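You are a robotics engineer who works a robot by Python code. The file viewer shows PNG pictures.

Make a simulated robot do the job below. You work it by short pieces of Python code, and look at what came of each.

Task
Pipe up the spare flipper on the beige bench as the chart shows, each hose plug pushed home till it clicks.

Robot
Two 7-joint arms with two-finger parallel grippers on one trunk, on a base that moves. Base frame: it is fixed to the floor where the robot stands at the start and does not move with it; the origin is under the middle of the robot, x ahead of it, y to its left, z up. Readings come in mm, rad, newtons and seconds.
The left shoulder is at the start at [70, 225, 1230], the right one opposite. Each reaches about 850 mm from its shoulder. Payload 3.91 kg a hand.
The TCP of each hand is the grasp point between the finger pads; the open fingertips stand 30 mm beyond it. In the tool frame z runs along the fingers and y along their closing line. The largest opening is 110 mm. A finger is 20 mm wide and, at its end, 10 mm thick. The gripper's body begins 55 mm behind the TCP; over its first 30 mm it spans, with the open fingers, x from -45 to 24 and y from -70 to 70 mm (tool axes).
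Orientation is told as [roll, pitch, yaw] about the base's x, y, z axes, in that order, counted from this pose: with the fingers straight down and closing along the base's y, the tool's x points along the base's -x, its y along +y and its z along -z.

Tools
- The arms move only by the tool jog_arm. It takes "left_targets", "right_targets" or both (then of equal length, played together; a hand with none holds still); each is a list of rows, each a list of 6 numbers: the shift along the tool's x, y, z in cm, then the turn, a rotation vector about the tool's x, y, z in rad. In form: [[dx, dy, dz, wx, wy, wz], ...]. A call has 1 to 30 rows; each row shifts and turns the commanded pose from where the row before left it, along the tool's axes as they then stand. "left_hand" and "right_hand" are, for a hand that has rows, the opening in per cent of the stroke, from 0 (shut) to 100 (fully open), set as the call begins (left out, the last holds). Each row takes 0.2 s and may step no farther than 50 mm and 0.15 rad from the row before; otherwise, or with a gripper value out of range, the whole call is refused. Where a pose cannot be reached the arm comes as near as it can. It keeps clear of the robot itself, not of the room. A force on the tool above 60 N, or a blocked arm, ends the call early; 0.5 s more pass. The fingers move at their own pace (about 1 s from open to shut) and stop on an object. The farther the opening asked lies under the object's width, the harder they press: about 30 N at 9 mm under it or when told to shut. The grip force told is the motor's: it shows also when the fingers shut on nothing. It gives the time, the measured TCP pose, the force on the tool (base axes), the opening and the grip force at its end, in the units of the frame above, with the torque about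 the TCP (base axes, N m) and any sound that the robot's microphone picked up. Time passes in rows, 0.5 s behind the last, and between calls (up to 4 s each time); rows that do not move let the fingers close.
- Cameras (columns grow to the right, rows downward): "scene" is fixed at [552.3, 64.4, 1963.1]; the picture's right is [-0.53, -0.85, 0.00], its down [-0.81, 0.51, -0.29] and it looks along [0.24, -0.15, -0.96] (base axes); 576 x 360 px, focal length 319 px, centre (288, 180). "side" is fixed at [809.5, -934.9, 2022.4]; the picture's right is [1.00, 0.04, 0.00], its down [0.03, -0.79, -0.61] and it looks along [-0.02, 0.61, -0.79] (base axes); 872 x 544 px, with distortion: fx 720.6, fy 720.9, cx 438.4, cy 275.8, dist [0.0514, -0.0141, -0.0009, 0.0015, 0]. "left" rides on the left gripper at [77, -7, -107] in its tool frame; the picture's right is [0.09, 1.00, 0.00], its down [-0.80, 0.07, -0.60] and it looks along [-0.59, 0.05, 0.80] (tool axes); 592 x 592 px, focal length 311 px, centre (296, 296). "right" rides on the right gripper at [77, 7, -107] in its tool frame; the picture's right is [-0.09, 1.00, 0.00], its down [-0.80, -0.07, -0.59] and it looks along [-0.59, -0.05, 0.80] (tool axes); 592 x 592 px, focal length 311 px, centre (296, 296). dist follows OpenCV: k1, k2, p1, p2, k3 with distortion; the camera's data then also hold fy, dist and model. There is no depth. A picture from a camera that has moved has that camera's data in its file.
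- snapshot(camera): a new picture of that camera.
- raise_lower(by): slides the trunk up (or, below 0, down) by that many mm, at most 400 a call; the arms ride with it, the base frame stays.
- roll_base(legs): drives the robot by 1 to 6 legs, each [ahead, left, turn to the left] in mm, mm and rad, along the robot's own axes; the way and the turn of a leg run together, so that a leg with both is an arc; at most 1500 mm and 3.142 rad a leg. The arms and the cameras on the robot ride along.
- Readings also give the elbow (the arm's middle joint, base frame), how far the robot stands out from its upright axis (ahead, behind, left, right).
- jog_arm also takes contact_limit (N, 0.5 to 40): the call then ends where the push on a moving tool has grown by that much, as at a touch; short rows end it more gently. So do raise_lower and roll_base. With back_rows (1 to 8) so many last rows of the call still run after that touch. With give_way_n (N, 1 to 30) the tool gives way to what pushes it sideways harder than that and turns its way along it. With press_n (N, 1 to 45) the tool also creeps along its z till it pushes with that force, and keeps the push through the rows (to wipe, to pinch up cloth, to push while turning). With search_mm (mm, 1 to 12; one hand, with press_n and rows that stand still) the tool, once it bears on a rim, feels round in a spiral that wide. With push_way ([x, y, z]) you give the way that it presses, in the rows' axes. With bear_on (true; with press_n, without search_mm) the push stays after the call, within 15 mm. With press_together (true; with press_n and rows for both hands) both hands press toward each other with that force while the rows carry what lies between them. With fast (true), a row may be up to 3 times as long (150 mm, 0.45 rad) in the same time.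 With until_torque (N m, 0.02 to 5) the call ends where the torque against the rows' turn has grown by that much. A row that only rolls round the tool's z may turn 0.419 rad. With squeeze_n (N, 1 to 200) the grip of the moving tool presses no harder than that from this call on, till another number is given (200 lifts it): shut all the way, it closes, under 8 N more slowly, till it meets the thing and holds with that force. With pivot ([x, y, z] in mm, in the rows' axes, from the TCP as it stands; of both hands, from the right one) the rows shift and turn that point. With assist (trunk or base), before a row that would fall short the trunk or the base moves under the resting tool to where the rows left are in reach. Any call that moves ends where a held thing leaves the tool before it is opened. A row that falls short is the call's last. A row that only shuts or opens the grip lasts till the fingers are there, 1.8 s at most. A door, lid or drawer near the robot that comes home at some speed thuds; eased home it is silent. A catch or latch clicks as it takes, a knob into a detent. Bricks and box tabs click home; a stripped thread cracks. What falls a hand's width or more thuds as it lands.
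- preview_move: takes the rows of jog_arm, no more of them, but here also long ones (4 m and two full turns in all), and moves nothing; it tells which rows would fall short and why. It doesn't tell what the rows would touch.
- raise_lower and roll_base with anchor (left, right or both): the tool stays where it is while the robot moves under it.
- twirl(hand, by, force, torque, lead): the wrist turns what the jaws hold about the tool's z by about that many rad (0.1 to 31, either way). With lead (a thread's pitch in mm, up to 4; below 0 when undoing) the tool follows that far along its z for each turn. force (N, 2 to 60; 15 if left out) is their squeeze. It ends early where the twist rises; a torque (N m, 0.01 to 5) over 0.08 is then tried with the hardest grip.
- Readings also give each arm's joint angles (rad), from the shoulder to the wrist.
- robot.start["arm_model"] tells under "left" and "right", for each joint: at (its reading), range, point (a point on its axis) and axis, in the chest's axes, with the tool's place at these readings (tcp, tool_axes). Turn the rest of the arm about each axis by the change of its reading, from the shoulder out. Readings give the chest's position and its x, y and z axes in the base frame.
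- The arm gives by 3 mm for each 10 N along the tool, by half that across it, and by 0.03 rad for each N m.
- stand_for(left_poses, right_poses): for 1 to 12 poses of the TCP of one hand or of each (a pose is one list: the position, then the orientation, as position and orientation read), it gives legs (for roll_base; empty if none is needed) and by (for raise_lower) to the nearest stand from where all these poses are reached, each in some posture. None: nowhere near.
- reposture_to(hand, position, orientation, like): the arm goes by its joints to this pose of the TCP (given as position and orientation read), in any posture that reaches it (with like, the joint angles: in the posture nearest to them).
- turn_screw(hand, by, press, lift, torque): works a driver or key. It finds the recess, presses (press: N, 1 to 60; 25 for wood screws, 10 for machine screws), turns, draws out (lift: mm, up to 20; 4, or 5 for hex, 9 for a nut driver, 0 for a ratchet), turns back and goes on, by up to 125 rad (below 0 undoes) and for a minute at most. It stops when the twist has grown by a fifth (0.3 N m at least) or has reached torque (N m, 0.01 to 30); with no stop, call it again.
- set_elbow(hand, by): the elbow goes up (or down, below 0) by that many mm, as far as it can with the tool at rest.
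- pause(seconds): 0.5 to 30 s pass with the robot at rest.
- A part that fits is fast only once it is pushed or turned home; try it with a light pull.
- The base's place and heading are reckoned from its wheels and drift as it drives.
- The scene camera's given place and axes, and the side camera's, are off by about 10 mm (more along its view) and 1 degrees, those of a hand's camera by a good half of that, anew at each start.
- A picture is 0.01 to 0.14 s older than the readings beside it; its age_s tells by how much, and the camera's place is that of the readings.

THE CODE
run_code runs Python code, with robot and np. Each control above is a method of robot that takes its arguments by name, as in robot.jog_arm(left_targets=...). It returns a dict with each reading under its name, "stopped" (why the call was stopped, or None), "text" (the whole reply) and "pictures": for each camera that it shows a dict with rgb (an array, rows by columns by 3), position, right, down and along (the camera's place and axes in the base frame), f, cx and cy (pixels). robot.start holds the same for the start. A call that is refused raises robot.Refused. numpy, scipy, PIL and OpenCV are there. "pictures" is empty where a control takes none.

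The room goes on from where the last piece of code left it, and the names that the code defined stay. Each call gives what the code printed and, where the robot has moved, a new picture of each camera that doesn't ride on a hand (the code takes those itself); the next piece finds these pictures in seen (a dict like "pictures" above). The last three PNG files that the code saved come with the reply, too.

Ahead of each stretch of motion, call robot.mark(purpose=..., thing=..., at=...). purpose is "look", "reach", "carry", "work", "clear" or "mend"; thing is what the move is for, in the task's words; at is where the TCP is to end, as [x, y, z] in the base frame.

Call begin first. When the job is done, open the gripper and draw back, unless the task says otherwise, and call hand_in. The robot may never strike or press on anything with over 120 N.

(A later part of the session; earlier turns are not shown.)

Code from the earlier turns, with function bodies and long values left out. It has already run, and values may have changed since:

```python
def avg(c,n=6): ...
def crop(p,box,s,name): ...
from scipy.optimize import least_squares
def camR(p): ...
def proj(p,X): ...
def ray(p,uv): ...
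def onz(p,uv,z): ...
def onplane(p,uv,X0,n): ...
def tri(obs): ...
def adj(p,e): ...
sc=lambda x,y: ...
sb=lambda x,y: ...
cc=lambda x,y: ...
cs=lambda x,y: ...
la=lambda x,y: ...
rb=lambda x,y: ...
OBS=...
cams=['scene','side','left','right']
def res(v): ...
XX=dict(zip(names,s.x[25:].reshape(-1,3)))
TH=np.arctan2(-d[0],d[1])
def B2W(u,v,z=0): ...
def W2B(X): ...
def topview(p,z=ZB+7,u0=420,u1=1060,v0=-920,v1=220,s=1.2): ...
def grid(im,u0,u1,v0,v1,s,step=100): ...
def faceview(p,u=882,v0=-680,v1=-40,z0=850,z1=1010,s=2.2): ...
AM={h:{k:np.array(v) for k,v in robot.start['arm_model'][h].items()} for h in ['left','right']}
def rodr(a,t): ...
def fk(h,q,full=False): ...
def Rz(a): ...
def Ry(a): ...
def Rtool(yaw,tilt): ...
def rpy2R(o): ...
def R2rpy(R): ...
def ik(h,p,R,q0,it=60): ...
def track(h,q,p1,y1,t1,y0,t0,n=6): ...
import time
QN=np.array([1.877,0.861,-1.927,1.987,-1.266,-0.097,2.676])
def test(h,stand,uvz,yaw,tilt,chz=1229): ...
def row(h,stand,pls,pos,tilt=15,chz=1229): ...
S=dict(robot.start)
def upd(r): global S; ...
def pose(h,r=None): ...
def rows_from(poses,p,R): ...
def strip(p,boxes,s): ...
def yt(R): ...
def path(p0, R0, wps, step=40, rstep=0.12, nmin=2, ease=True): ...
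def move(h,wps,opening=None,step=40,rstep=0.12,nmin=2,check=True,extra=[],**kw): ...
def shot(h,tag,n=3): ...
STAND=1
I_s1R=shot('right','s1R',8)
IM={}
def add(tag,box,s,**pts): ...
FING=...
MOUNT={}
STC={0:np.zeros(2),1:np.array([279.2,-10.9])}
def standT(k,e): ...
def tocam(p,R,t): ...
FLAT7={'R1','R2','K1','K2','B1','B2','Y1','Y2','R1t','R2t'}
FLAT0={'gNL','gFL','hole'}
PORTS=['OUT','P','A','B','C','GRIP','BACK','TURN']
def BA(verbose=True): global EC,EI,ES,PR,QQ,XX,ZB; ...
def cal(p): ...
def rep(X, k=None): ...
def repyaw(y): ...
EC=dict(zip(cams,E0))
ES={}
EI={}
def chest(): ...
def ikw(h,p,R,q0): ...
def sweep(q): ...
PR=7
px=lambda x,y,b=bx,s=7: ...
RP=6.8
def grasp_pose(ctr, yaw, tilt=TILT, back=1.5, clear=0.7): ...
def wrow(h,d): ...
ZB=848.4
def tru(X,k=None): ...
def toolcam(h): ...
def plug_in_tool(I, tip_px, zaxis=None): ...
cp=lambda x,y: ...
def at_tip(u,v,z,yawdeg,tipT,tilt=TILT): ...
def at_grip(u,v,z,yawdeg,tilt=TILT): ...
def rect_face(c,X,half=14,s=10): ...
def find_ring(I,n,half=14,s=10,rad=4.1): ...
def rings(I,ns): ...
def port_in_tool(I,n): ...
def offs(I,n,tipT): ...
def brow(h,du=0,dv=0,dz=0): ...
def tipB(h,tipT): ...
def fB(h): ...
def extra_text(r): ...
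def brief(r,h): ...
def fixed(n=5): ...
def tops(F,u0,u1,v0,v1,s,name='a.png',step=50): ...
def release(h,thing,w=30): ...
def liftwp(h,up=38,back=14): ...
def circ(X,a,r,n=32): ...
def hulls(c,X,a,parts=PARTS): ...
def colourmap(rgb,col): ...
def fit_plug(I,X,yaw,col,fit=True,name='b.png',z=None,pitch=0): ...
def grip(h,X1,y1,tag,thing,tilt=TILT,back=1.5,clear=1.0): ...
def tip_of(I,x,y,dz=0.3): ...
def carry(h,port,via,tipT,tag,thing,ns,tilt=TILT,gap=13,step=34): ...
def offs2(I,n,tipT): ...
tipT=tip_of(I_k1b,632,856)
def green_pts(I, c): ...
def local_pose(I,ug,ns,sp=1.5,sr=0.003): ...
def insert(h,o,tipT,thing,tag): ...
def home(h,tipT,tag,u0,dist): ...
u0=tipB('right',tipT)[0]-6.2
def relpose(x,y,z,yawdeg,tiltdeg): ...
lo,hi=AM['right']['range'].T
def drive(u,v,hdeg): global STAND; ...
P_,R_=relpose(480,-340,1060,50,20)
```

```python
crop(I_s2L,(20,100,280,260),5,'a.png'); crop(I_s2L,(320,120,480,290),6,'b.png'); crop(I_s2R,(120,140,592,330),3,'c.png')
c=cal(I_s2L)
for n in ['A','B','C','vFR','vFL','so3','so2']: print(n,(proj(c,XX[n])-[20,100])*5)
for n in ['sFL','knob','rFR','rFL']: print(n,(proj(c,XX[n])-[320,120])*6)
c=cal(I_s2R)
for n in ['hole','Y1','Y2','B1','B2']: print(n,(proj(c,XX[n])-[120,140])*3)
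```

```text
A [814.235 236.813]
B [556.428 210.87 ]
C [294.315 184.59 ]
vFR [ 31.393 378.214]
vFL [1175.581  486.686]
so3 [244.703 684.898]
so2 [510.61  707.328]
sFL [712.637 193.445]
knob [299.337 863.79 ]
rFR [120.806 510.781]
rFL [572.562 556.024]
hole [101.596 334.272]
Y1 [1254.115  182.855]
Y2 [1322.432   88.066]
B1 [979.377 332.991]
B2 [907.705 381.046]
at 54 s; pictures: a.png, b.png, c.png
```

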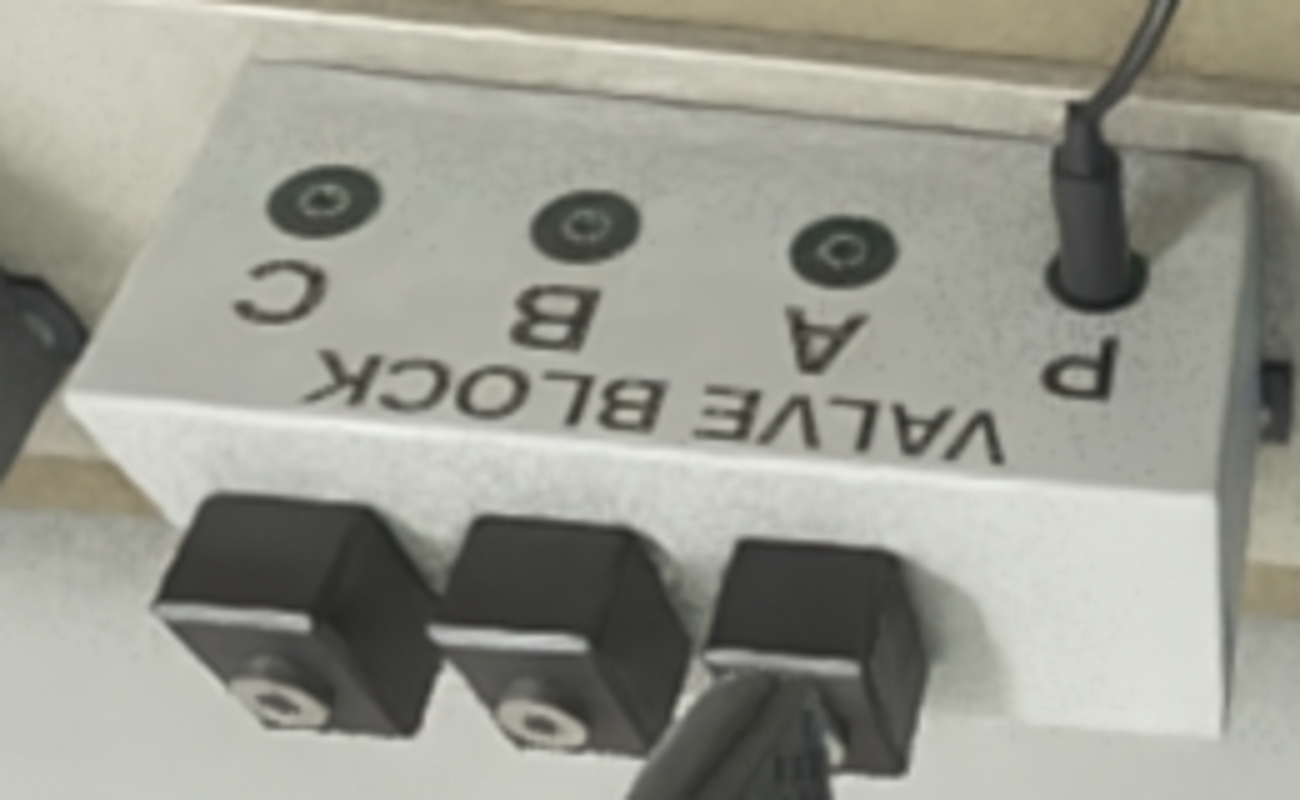

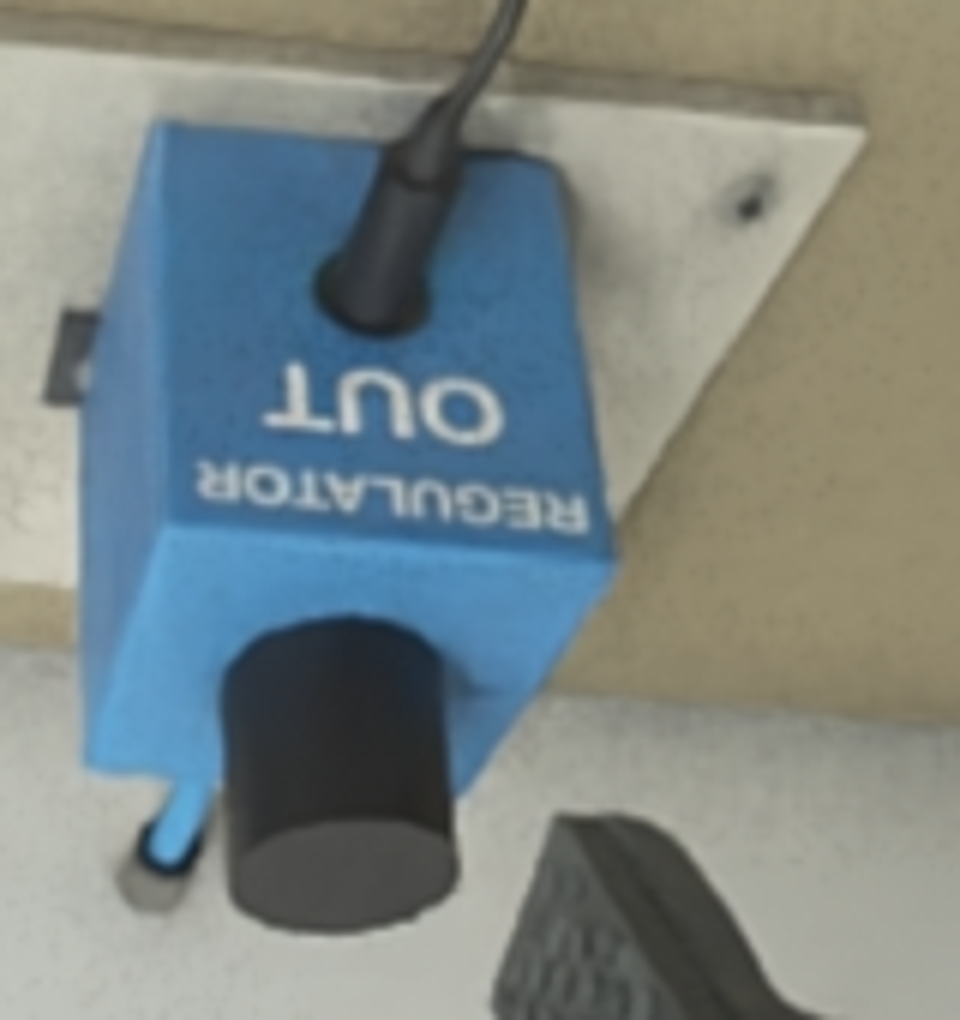

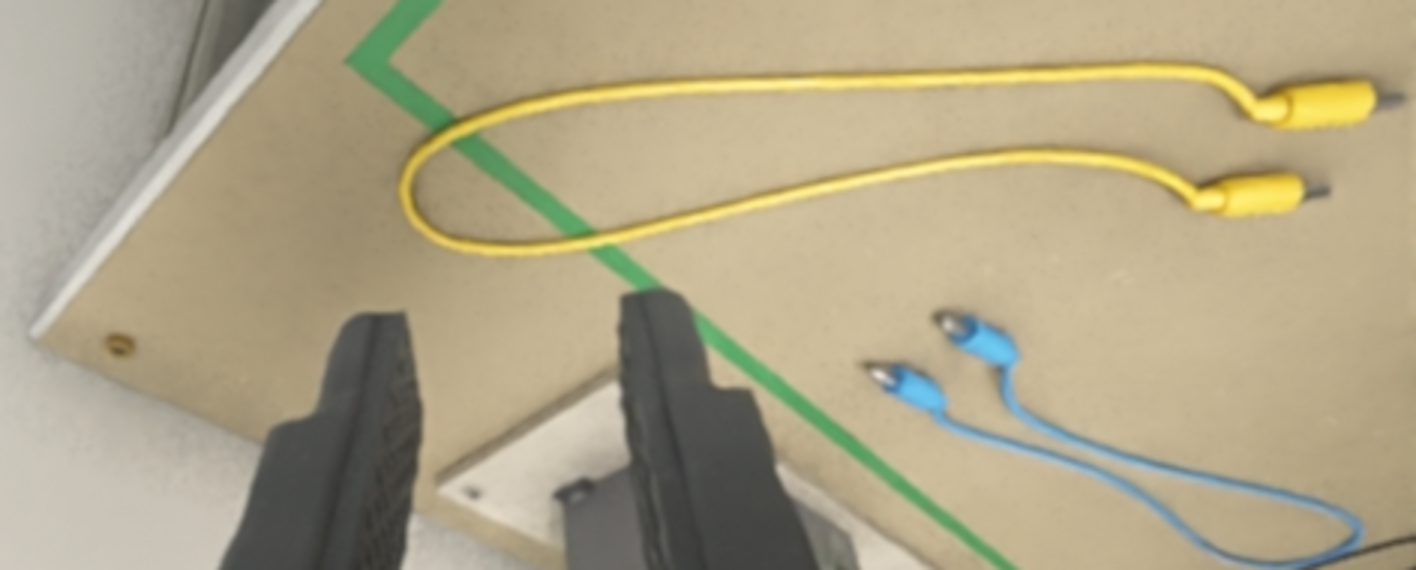

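```python
add('s2L',(20,100),5,A=(843,250),B=(586,226),C=(324,201),P=(1097,276),vFR=(66,396),vFL=(1218,496),so3=(279,704),so2=(542,724))
add('s2L',(320,120),6,OUT=(374,291),sFL=(751,206),knob=(344,876),rFR=(166,526),rFL=(617,563))
add('s2R',(120,140),3,hole=(120,346),Y1=(1262,195),Y2=(1328,105),B1=(982,340),B2=(912,388),gFR=(369,61),sBR=(473,493))
add('scene',(150,60),5,gFR=(1015,88)); add('side',(450,120),4,sBR=(822,1204))
add('p1',(0,0),2,so3=(305,604),vFR=(312,452),gFL=(876,674))
rings(I_p1,['A','B','C'])
FLAT0.discard('hole'); FLAT0.add('gFR')
import inspect
GREEN={}
def BA(verbose=True):
    global EC,ES,ZB,XX,QQ,EI,PR
    from scipy.sparse import lil_matrix
    nm=[n for n in OBS if len(OBS[n])>=2 or n in FLAT7 or n in FLAT0]; tags=[t for t in IM if IM[t]['h'] in('left','right')]; ks=[k for k in STC if k>0]
    x0=[XX[n] if n in XX else tri([(cal(IM[t]),uv) for t,uv in OBS[n]]) for n in nm]
    v0=np.r_[np.concatenate([EC[c] for c in cams]),np.concatenate([ES.get(k,np.zeros(3)) for k in ks]),np.concatenate([EI.get(t,np.zeros(6)) for t in tags]),ZB,PR,np.ravel(x0)]
    byim={t:([i for i,n in enumerate(nm) for o in OBS[n] if o[0]==t],np.array([o[1] for n in nm for o in OBS[n] if o[0]==t])) for t in IM}
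    def unpack(v):
        ec=dict(zip(cams,v[:24].reshape(4,6))); i=24; es=dict(zip(ks,v[i:i+3*len(ks)].reshape(-1,3))); es[0]=np.zeros(3); i+=3*len(ks)
        ei=dict(zip(tags,v[i:i+6*len(tags)].reshape(-1,6))); i+=6*len(tags)
        return ec,es,ei,v[i],v[i+1],v[i+2:].reshape(-1,3)
    cache={}
    def camof(t,ec,es,ei):
        p=IM[t]; key=(t,ec[p['h']].tobytes(),es[p['stand']].tobytes(),ei[t].tobytes() if t in ei else 0)
        if key not in cache:
            c=adj(p,ec[p['h']]) if p['h'] in('scene','side') else tocam(adj(p,ec[p['h']]+ei[t]),*standT(p['stand'],es[p['stand']]))
            c['R']=camR(c); cache[key]=c
        return cache[key]
    def res(v):
        ec,es,ei,zb,pr,X=unpack(v); r=[]; D=dict(zip(nm,X))
        a=D['gFR']-D['gFL']; nrm=np.array([-a[1],a[0],0]); nrm/=np.linalg.norm(nrm)
        for t,(ix,uv) in byim.items():
            c=camof(t,ec,es,ei)
            if ix: r.append(((proj(c,X[ix]).reshape(-1,2)-uv)/0.6).ravel())
            if t in GREEN:
                g=GREEN[t]; d=np.c_[(g-296)/c['f'],np.ones(len(g))]@c['R'].T; s_=(zb-c['position'][2])/d[:,2]
                r.append(((c['position']+d*s_[:,None]-D['gFL'])@nrm)/(s_/c['f']*0.5))
        r.append([(D[n][2]-zb-pr)/0.7 for n in nm if n in FLAT7]); r.append([(D[n][2]-zb)/0.5 for n in nm if n in FLAT0]); r.append([(pr-6.8)/0.3,(zb-848.5)/0.7])
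        zs=np.array([D[n][2] for n in PORTS]); r.append((zs-zs.mean())/0.3)
        for c in cams:
            s_=1 if c in('scene','side') else .55
            r.append(ec[c]/np.array([7*s_,7*s_,16*s_,.011*s_,.011*s_,.011*s_]))
        for k in ks: r.append(es[k]/np.array([15,15,.03]))
        for t in tags: r.append(ei[t]/np.array([1,1,1,.0025,.0025,.0025]))
        for h in FING:
            m=adj(MOUNT[h],ec[h]); r.append(((proj(m,[f[0] for f in FING[h]])-np.array([f[1] for f in FING[h]]))/0.6).ravel())
        return np.concatenate(r)
    s=least_squares(res,v0,loss='soft_l1',x_scale='jac',max_nfev=10)
    EC,ES,EI,ZB,PR,X=unpack(s.x); XX.update(zip(nm,X))
    QQ={t:camof(t,EC,ES,EI) for t in IM}
    print('cost',round(s.cost,1),'ZB',round(ZB,2),'PR',round(PR,2)); print({c:EC[c].round(4).tolist() for c in cams[2:]}); print(ES)
    for n in nm:
        e=[(t,(proj(QQ[t],XX[n])-uv).round(1).tolist()) for t,uv in OBS[n] if np.abs(proj(QQ[t],XX[n])-uv).max()>1.5]
        if e: print('  resid',n,e)
    for h in FING: print(h,(proj(adj(MOUNT[h],EC[h]),[f[0] for f in FING[h]])-np.array([f[1] for f in FING[h]])).round(1).tolist())
    print({n:W2B(XX[n]).round(1).tolist() for n in PORTS+['gFL','gFR']})
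def addgreen(*Is):
    for I in Is:
        IM[I['tag']]=I; G=green_pts(I,cal(I)); print(I['tag'],len(G),end='; ')
        if len(G)>3: g=np.array([x[0] for x in G]); GREEN[I['tag']]=g[np.linspace(0,len(g)-1,min(6,len(g))).astype(int)]
addgreen(I_s1R,I_k2a,I_k2e,I_k1c,I_p1,I_s2L,I_s2R)
t=time.time(); BA(); print(time.time()-t)
XB2,yB2=fit_plug(I_s1R,XX['B2'],TH+np.radians(-80),'B',name='a.png')
XB2,yB2=fit_plug(I_s2R,XX['B2'],TH+np.radians(-80),'B',name='b.png')
```

```text
A [275.4 255.6] 0.45 [ 0.   0.2 -0.7]
B [241.7 230.9] 0.48 [ 0.   0.7 -0.6]
C [199.3 200. ] 0.68 [-0.   0.4 -0.4]
s1R 40; k2a 53; k2e 36; k1c 38; p1 45; s2L 16; s2R 38; cost 76.5 ZB 848.18 PR 6.91
{'left': [-0.8244, -2.199, 2.5239, 0.004, -0.0025, -0.0058], 'right': [0.7908, -2.2318, 13.2327, -0.0011, 0.0046, 0.0012]}
{1: array([ 1.925, -4.123,  0.016]), 2: array([ 8.771, -6.134,  0.014]), 0: array([0., 0., 0.])}
  resid gFL [('side', [-1.7, -1.3])]
  resid knob [('side', [-0.5, 1.5])]
  resid GRIP [('side', [-0.0, 2.1])]
left [[0.1, 0.1], [-0.3, 0.6], [0.7, -0.1], [-0.3, -0.3]]
right [[-0.3, 0.4], [0.3, -0.7], [0.0, -0.0], [0.1, -0.4], [1.1, 0.1], [-1.6, 0.5]]
{'OUT': [884.0, -90.7, 896.0], 'P': [883.9, -235.9, 896.1], 'A': [883.7, -286.0, 896.1], 'B': [883.8, -336.1, 896.0], 'C': [883.7, -386.2, 896.0], 'GRIP': [882.8, -533.7, 896.1], 'BACK': [883.5, -586.7, 896.0], 'TURN': [883.9, -639.3, 895.9], 'gFL': [843.2, 171.9, 847.7], 'gFR': [842.2, -893.9, 847.4]}
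3.922487497329712
plug [ 795.9 -610.8  855. ] yawB -78.6 box (-17, 138, 143, 298)
plug [ 795.3 -608.8  855. ] yawB -79.7 box (343, 188, 503, 348)
at 54 s; pictures: c.png, a.png, b.png
```

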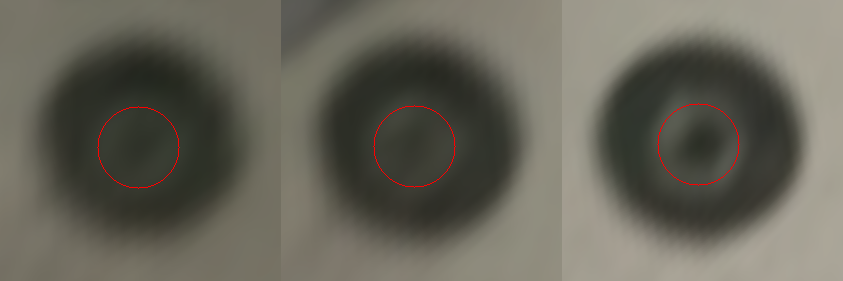

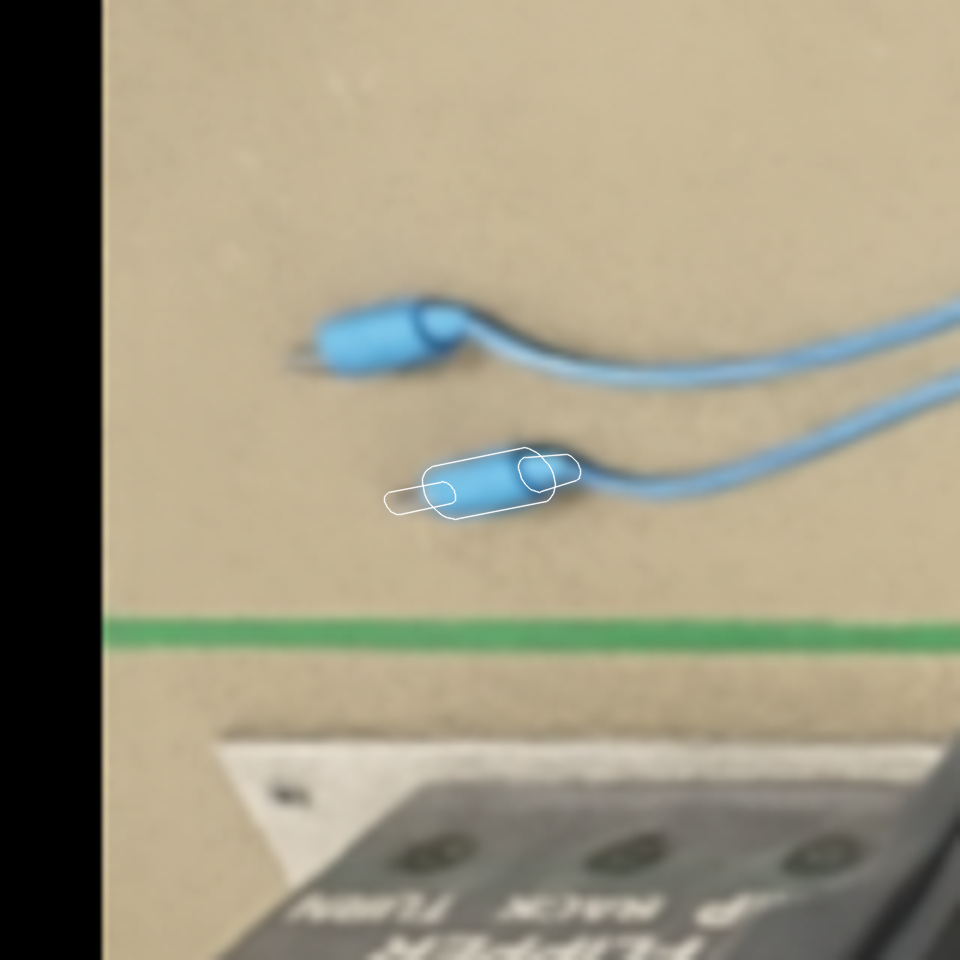

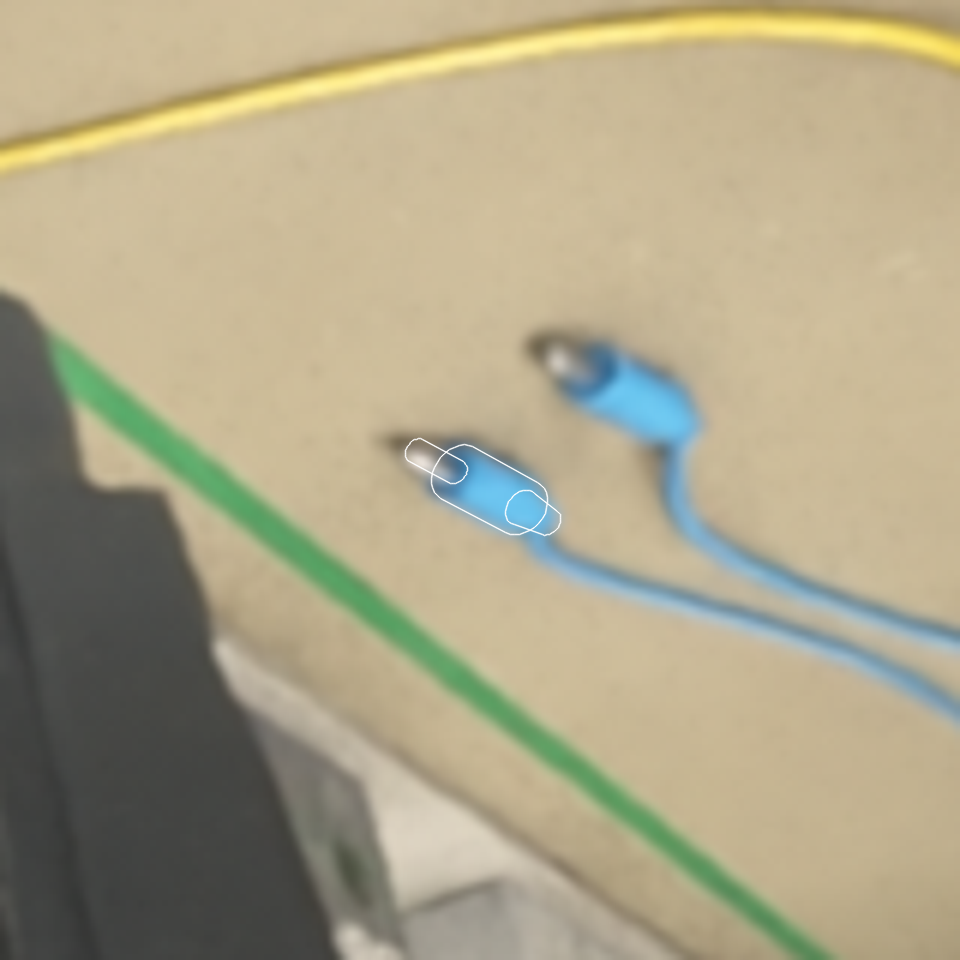

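```python
XB2=B2W(795.3,-609.5,ZB+RP); yB2=TH+np.radians(-79.5)
pg,Rg=grasp_pose(XB2,yB2,back=2)
robot.mark(purpose='reach',thing='blue hose plug',at=pg.round(0).tolist())
r=move('left',[at_grip(775,-420,1010,-48,np.radians(20)),(pg+[0,0,60]-Rg[:,2]*15,Rg),(pg+[0,0,28],Rg)],opening=30,step=42)
shot('left','b2a',4); crop(I_b2a,(0,0,592,400),2,'a.png'); X1,y1=fit_plug(I_b2a,XB2,yB2,'B')
```

```text
t=58.2 p=[ 938.3 -317.3  908.7] yawB=-79.5 tilt=15.1 roll=-0.002 FB=[-0.1  0.   1. ] w=29.9 g=0.0 q=[1.81, 0.187, -2.147, 1.494, -0.784, 0.281, 1.569]
plug [ 795.5 -611.4  855. ] yawB -77.7 box (216, 148, 376, 308)
at 58 s; pictures: scene, side, a.png, b.png
```

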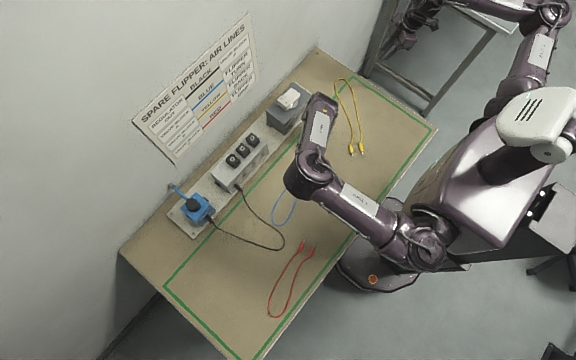

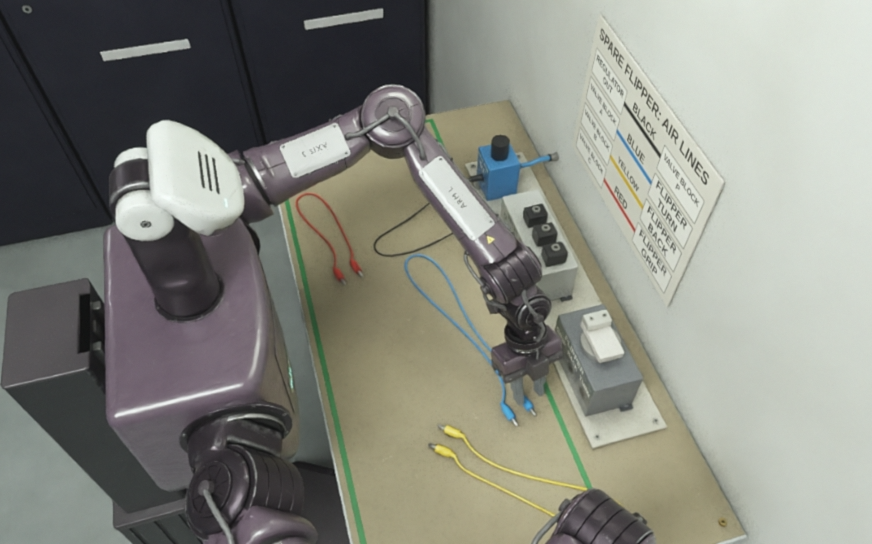

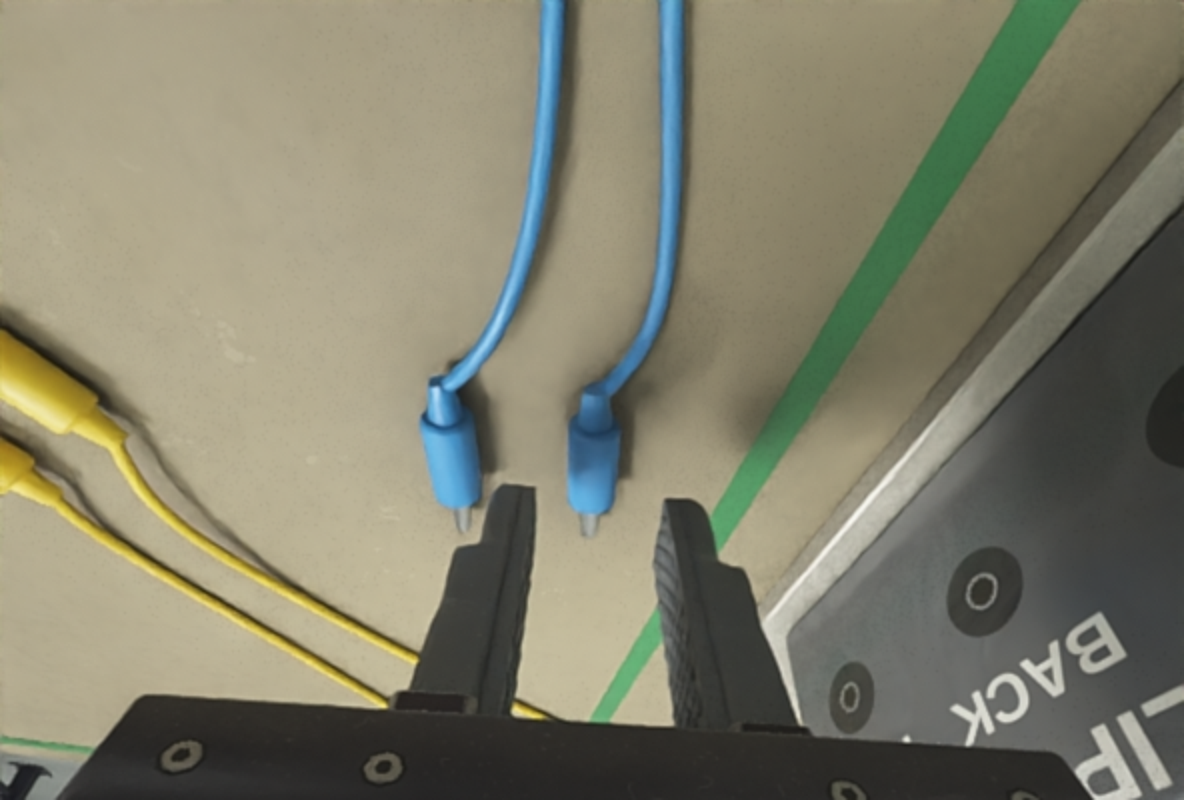

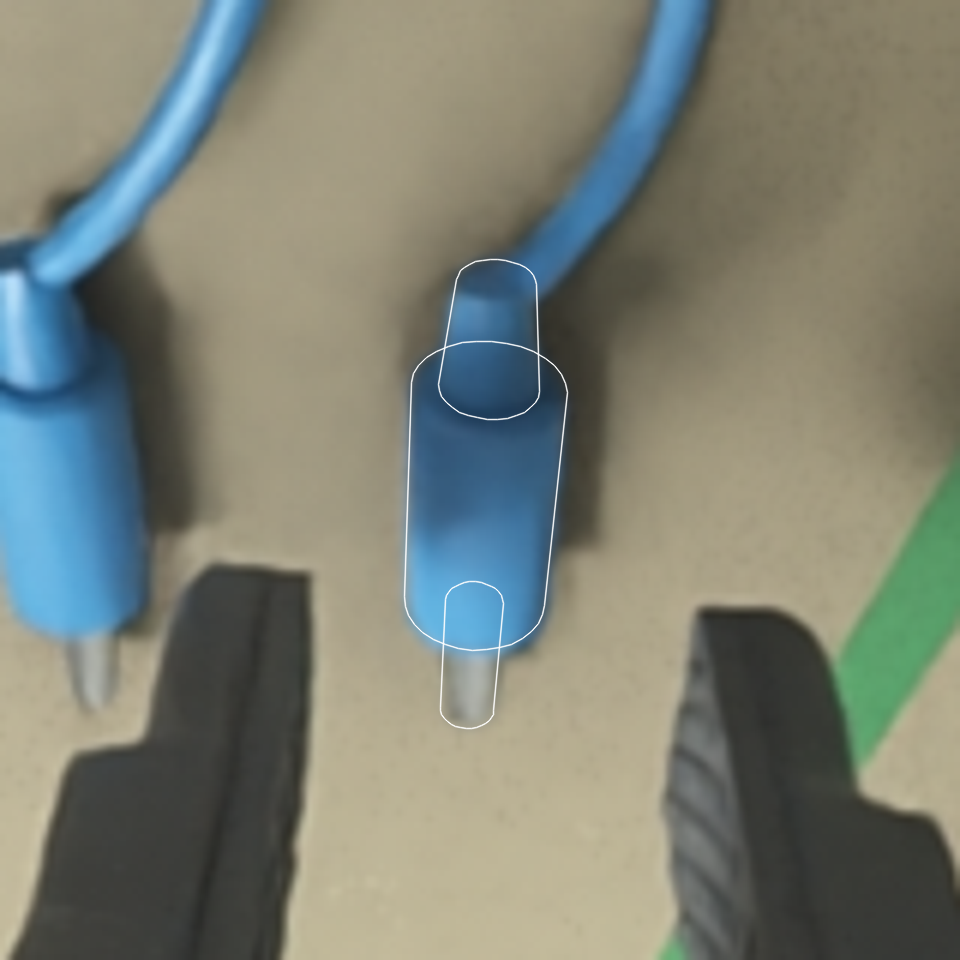

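```python
rings(I_b2a,['BACK','TURN']); addgreen(I_b2a)
FING['left']+=[((9.3,-15,30),(267.7,243.2)),((9.3,15,30),(332.2,249.2))]
BA()
X1,y1=fit_plug(I_b2a,X1,y1,'B',name='a.png'); print(EI['b2a'])
I=grip('left',X1,TH+np.radians(-78.6),'b2b','blue hose plug',back=1.5,clear=1.2)
```

```text
BACK [490.7 295.7] 0.88 [-0.  -0.5  1.8]
TURN [424.9 348.7] 0.88 [ 0.  -0.8  1.5]
b2a 4; cost 72.1 ZB 848.21 PR 6.83
{'left': [-0.8747, -2.2389, 2.5807, 0.0039, -0.0022, -0.0059], 'right': [0.8036, -2.2025, 13.22, -0.0011, 0.0046, 0.001]}
{1: array([ 1.853, -4.065,  0.015]), 2: array([ 9.098, -6.24 ,  0.014]), 0: array([0., 0., 0.])}
  resid B2 [('side', [0.3, 1.7])]
  resid Y1 [('scene', [0.4, 1.5])]
  resid gFL [('side', [-1.6, -1.3])]
  resid knob [('side', [-0.4, 1.6])]
  resid GRIP [('side', [-0.1, 2.0])]
left [[0.1, 0.1], [-0.3, 0.7], [0.8, 0.0], [-0.2, -0.2], [1.0, 0.2], [-0.8, -0.5]]
right [[-0.3, 0.3], [0.3, -0.8], [0.0, -0.0], [0.1, -0.4], [1.1, 0.1], [-1.6, 0.5]]
{'OUT': [883.5, -91.0, 896.7], 'P': [883.4, -235.9, 896.7], 'A': [883.3, -285.9, 896.7], 'B': [883.4, -336.0, 896.7], 'C': [883.3, -386.0, 896.7], 'GRIP': [882.6, -533.5, 896.8], 'BACK': [883.5, -586.8, 896.7], 'TURN': [883.6, -639.3, 896.6], 'gFL': [843.2, 171.9, 847.8], 'gFR': [842.3, -894.4, 847.9]}
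plug [ 795.8 -611.6  855. ] yawB -77.7 box (215, 150, 375, 310)
[ 0.024 -1.105  0.03   0.001 -0.    -0.   ]
t=59.6 p=[ 938.5 -320.1  880.9] yawB=-78.6 tilt=14.6 roll=0.001 FB=[-1.   0.6  1.4] w=29.9 g=0.2 q=[1.749, 0.162, -2.161, 1.457, -0.766, 0.237, 1.569]
t=60.4 p=[ 938.8 -320.   880.8] yawB=-78.6 tilt=14.6 roll=-0.001 FB=[-1.1  1.1  2.5] w=12.7 g=30.2 q=[1.747, 0.159, -2.161, 1.45, -0.768, 0.243, 1.567]
wanted [ 937.714 -319.616  880.973] mean z 880.8499999999999
at 60 s; pictures: scene, side, c.png, a.png, b.png
```

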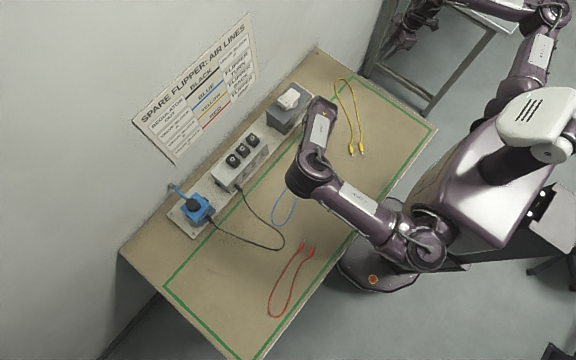

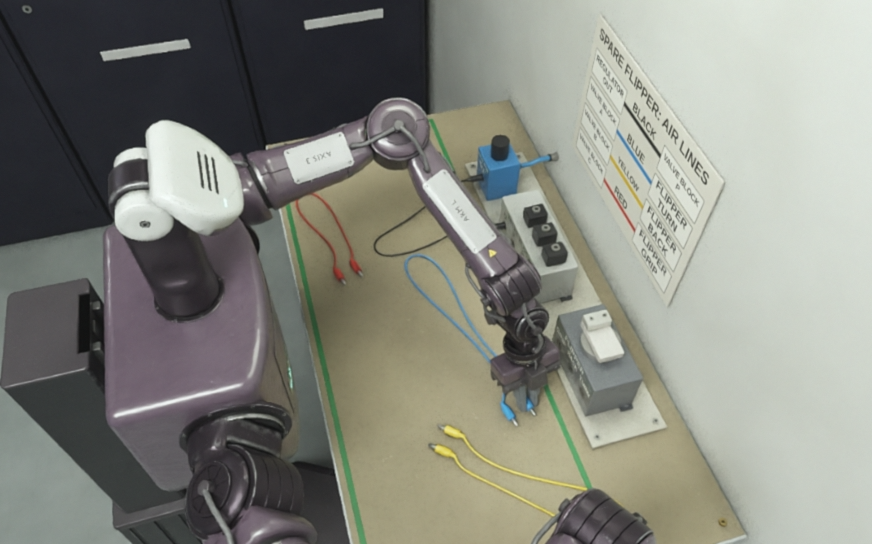

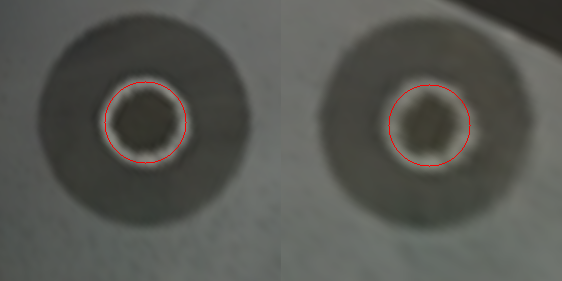

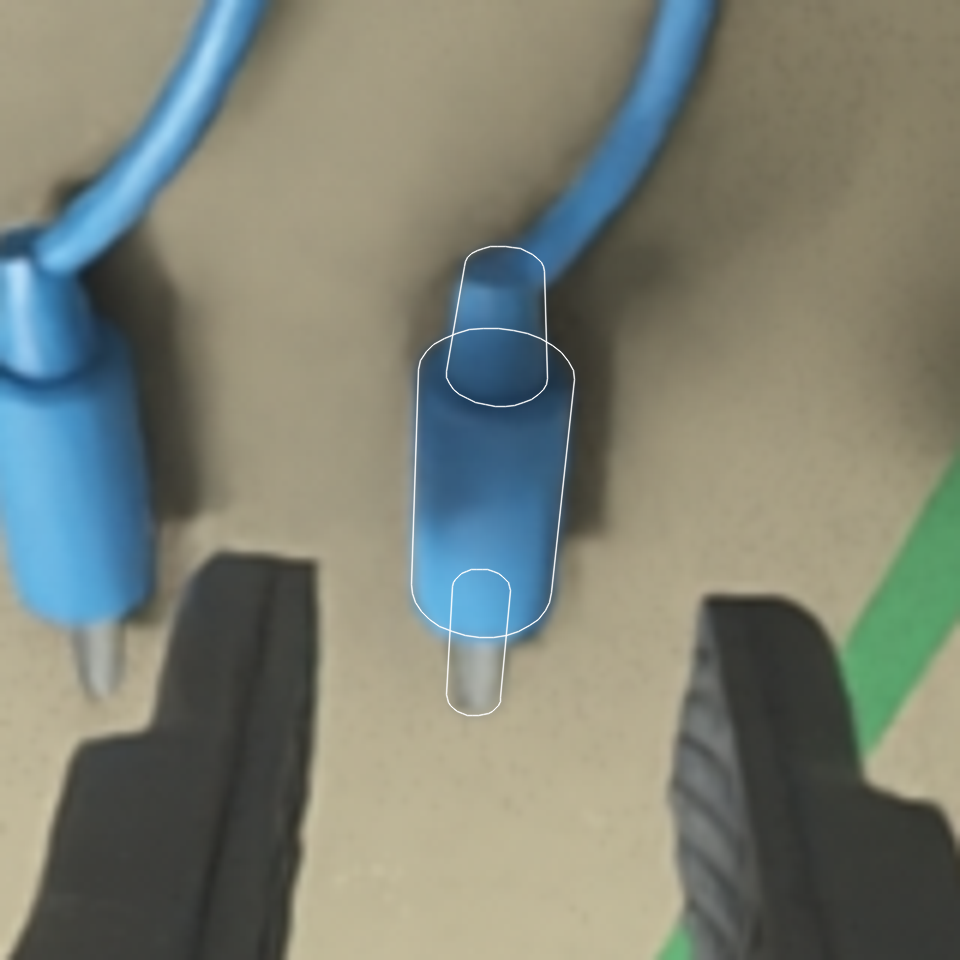

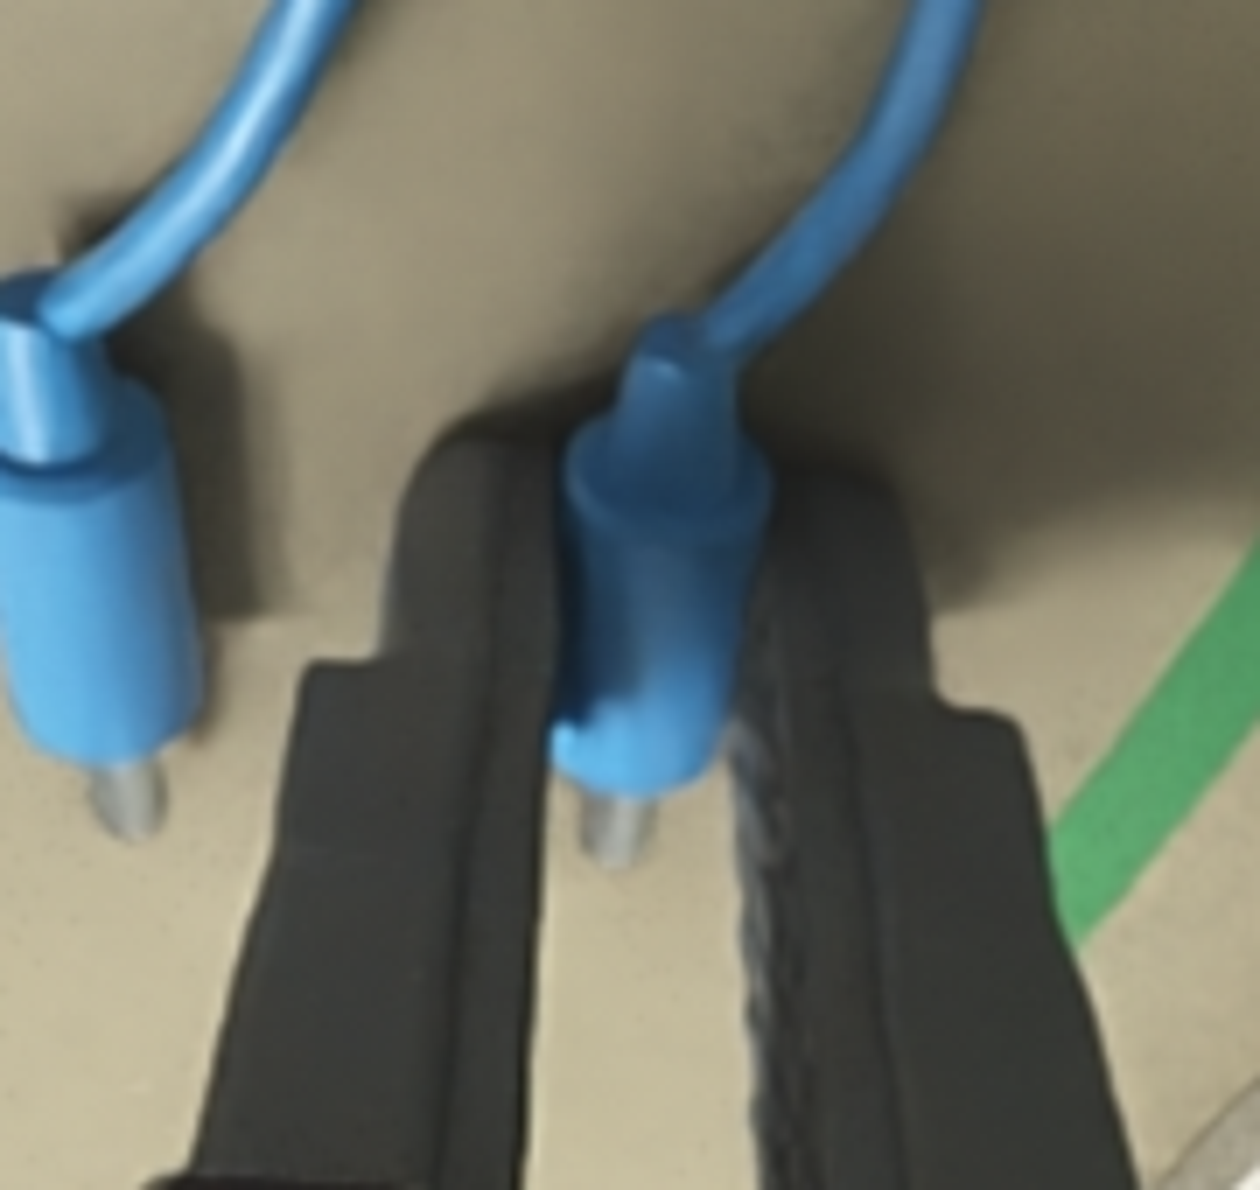

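```python
UG=842.8
tipT=tip_of(I_b2b,616,853,dz=-0.6); print(tipT)
I=carry('left','A',[at_grip(788,-598,900,-76),at_grip(765,-470,945,-45),at_grip(765,-345,935,-12),at_grip(805,-290,905,0)],tipT,'b2c','blue hose plug to valve block A',['A','B','C'])
addgreen(I); BA(); print(EI['b2c'])
print('now',offs(I,'A',tipT))
print('P case',offs(I_k2e,'P',plug_in_tool(I_k2d,cp(632,838),848.4+RP+0.25)[0]),'OUT case',offs(I_k1c,'OUT',tip_of(I_k1b,632,856)))
```

```text
[-26.389   0.129  32.731]
t=64.4 p=[878.5  -5.  921.5] yawB=0.3 tilt=15.2 roll=0.001 FB=[ 0.4 -0.   0. ] w=12.7 g=30.0 q=[1.864, 0.89, -2.161, 1.663, -1.002, -0.035, 2.332]
A [290.7 317.8] 0.83 [-0.   0.5  0.6]
B [205.  311.7] 0.9 [0.  0.6 0.7]
C [116.5 305.3] 0.88 [0.  0.6 0.9]
b2c 15; cost 71.4 ZB 848.34 PR 6.84
{'left': [-0.923, -2.4604, 2.4603, 0.0024, -0.002, -0.0052], 'right': [0.7309, -2.2541, 13.1413, -0.0016, 0.005, 0.0003]}
{1: array([ 2.211, -3.442,  0.015]), 2: array([10.316, -6.501,  0.014]), 0: array([0., 0., 0.])}
  resid B2 [('side', [0.4, 1.8])]
  resid Y1 [('scene', [0.4, 1.5])]
  resid gFL [('side', [-1.5, -1.3])]
  resid knob [('side', [-0.4, 1.7])]
  resid GRIP [('side', [-0.1, 2.0])]
left [[0.1, 0.2], [-0.2, 0.7], [0.7, -0.1], [-0.3, -0.3], [1.0, 0.3], [-0.8, -0.5]]
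right [[-0.2, 0.2], [0.3, -0.9], [0.0, 0.0], [0.0, -0.3], [1.2, 0.0], [-1.6, 0.5]]
{'OUT': [883.9, -91.2, 897.5], 'P': [884.0, -235.9, 897.5], 'A': [883.9, -285.9, 897.5], 'B': [884.0, -335.9, 897.5], 'C': [883.9, -385.9, 897.5], 'GRIP': [883.2, -533.4, 897.5], 'BACK': [884.0, -586.7, 897.5], 'TURN': [884.2, -639.1, 897.4], 'gFL': [844.2, 172.2, 847.9], 'gFR': [843.5, -894.7, 848.1]}
[ 0.072 -0.135 -0.01   0.    -0.     0.001]
port in tool [-41.074  -0.577  36.211] normal [-0.965 -0.002  0.261]
now [15.086 -0.673  0.47 ]
port in tool [-42.667  -0.458  39.107] normal [-0.966  0.003  0.259]
port in tool [-44.257   0.552  37.196] normal [-0.967  0.003  0.254]
P case [15.875  0.124  0.133] OUT case [15.305  1.281  1.844]
at 64 s; pictures: scene, side, b.png, a.png, c.png
```

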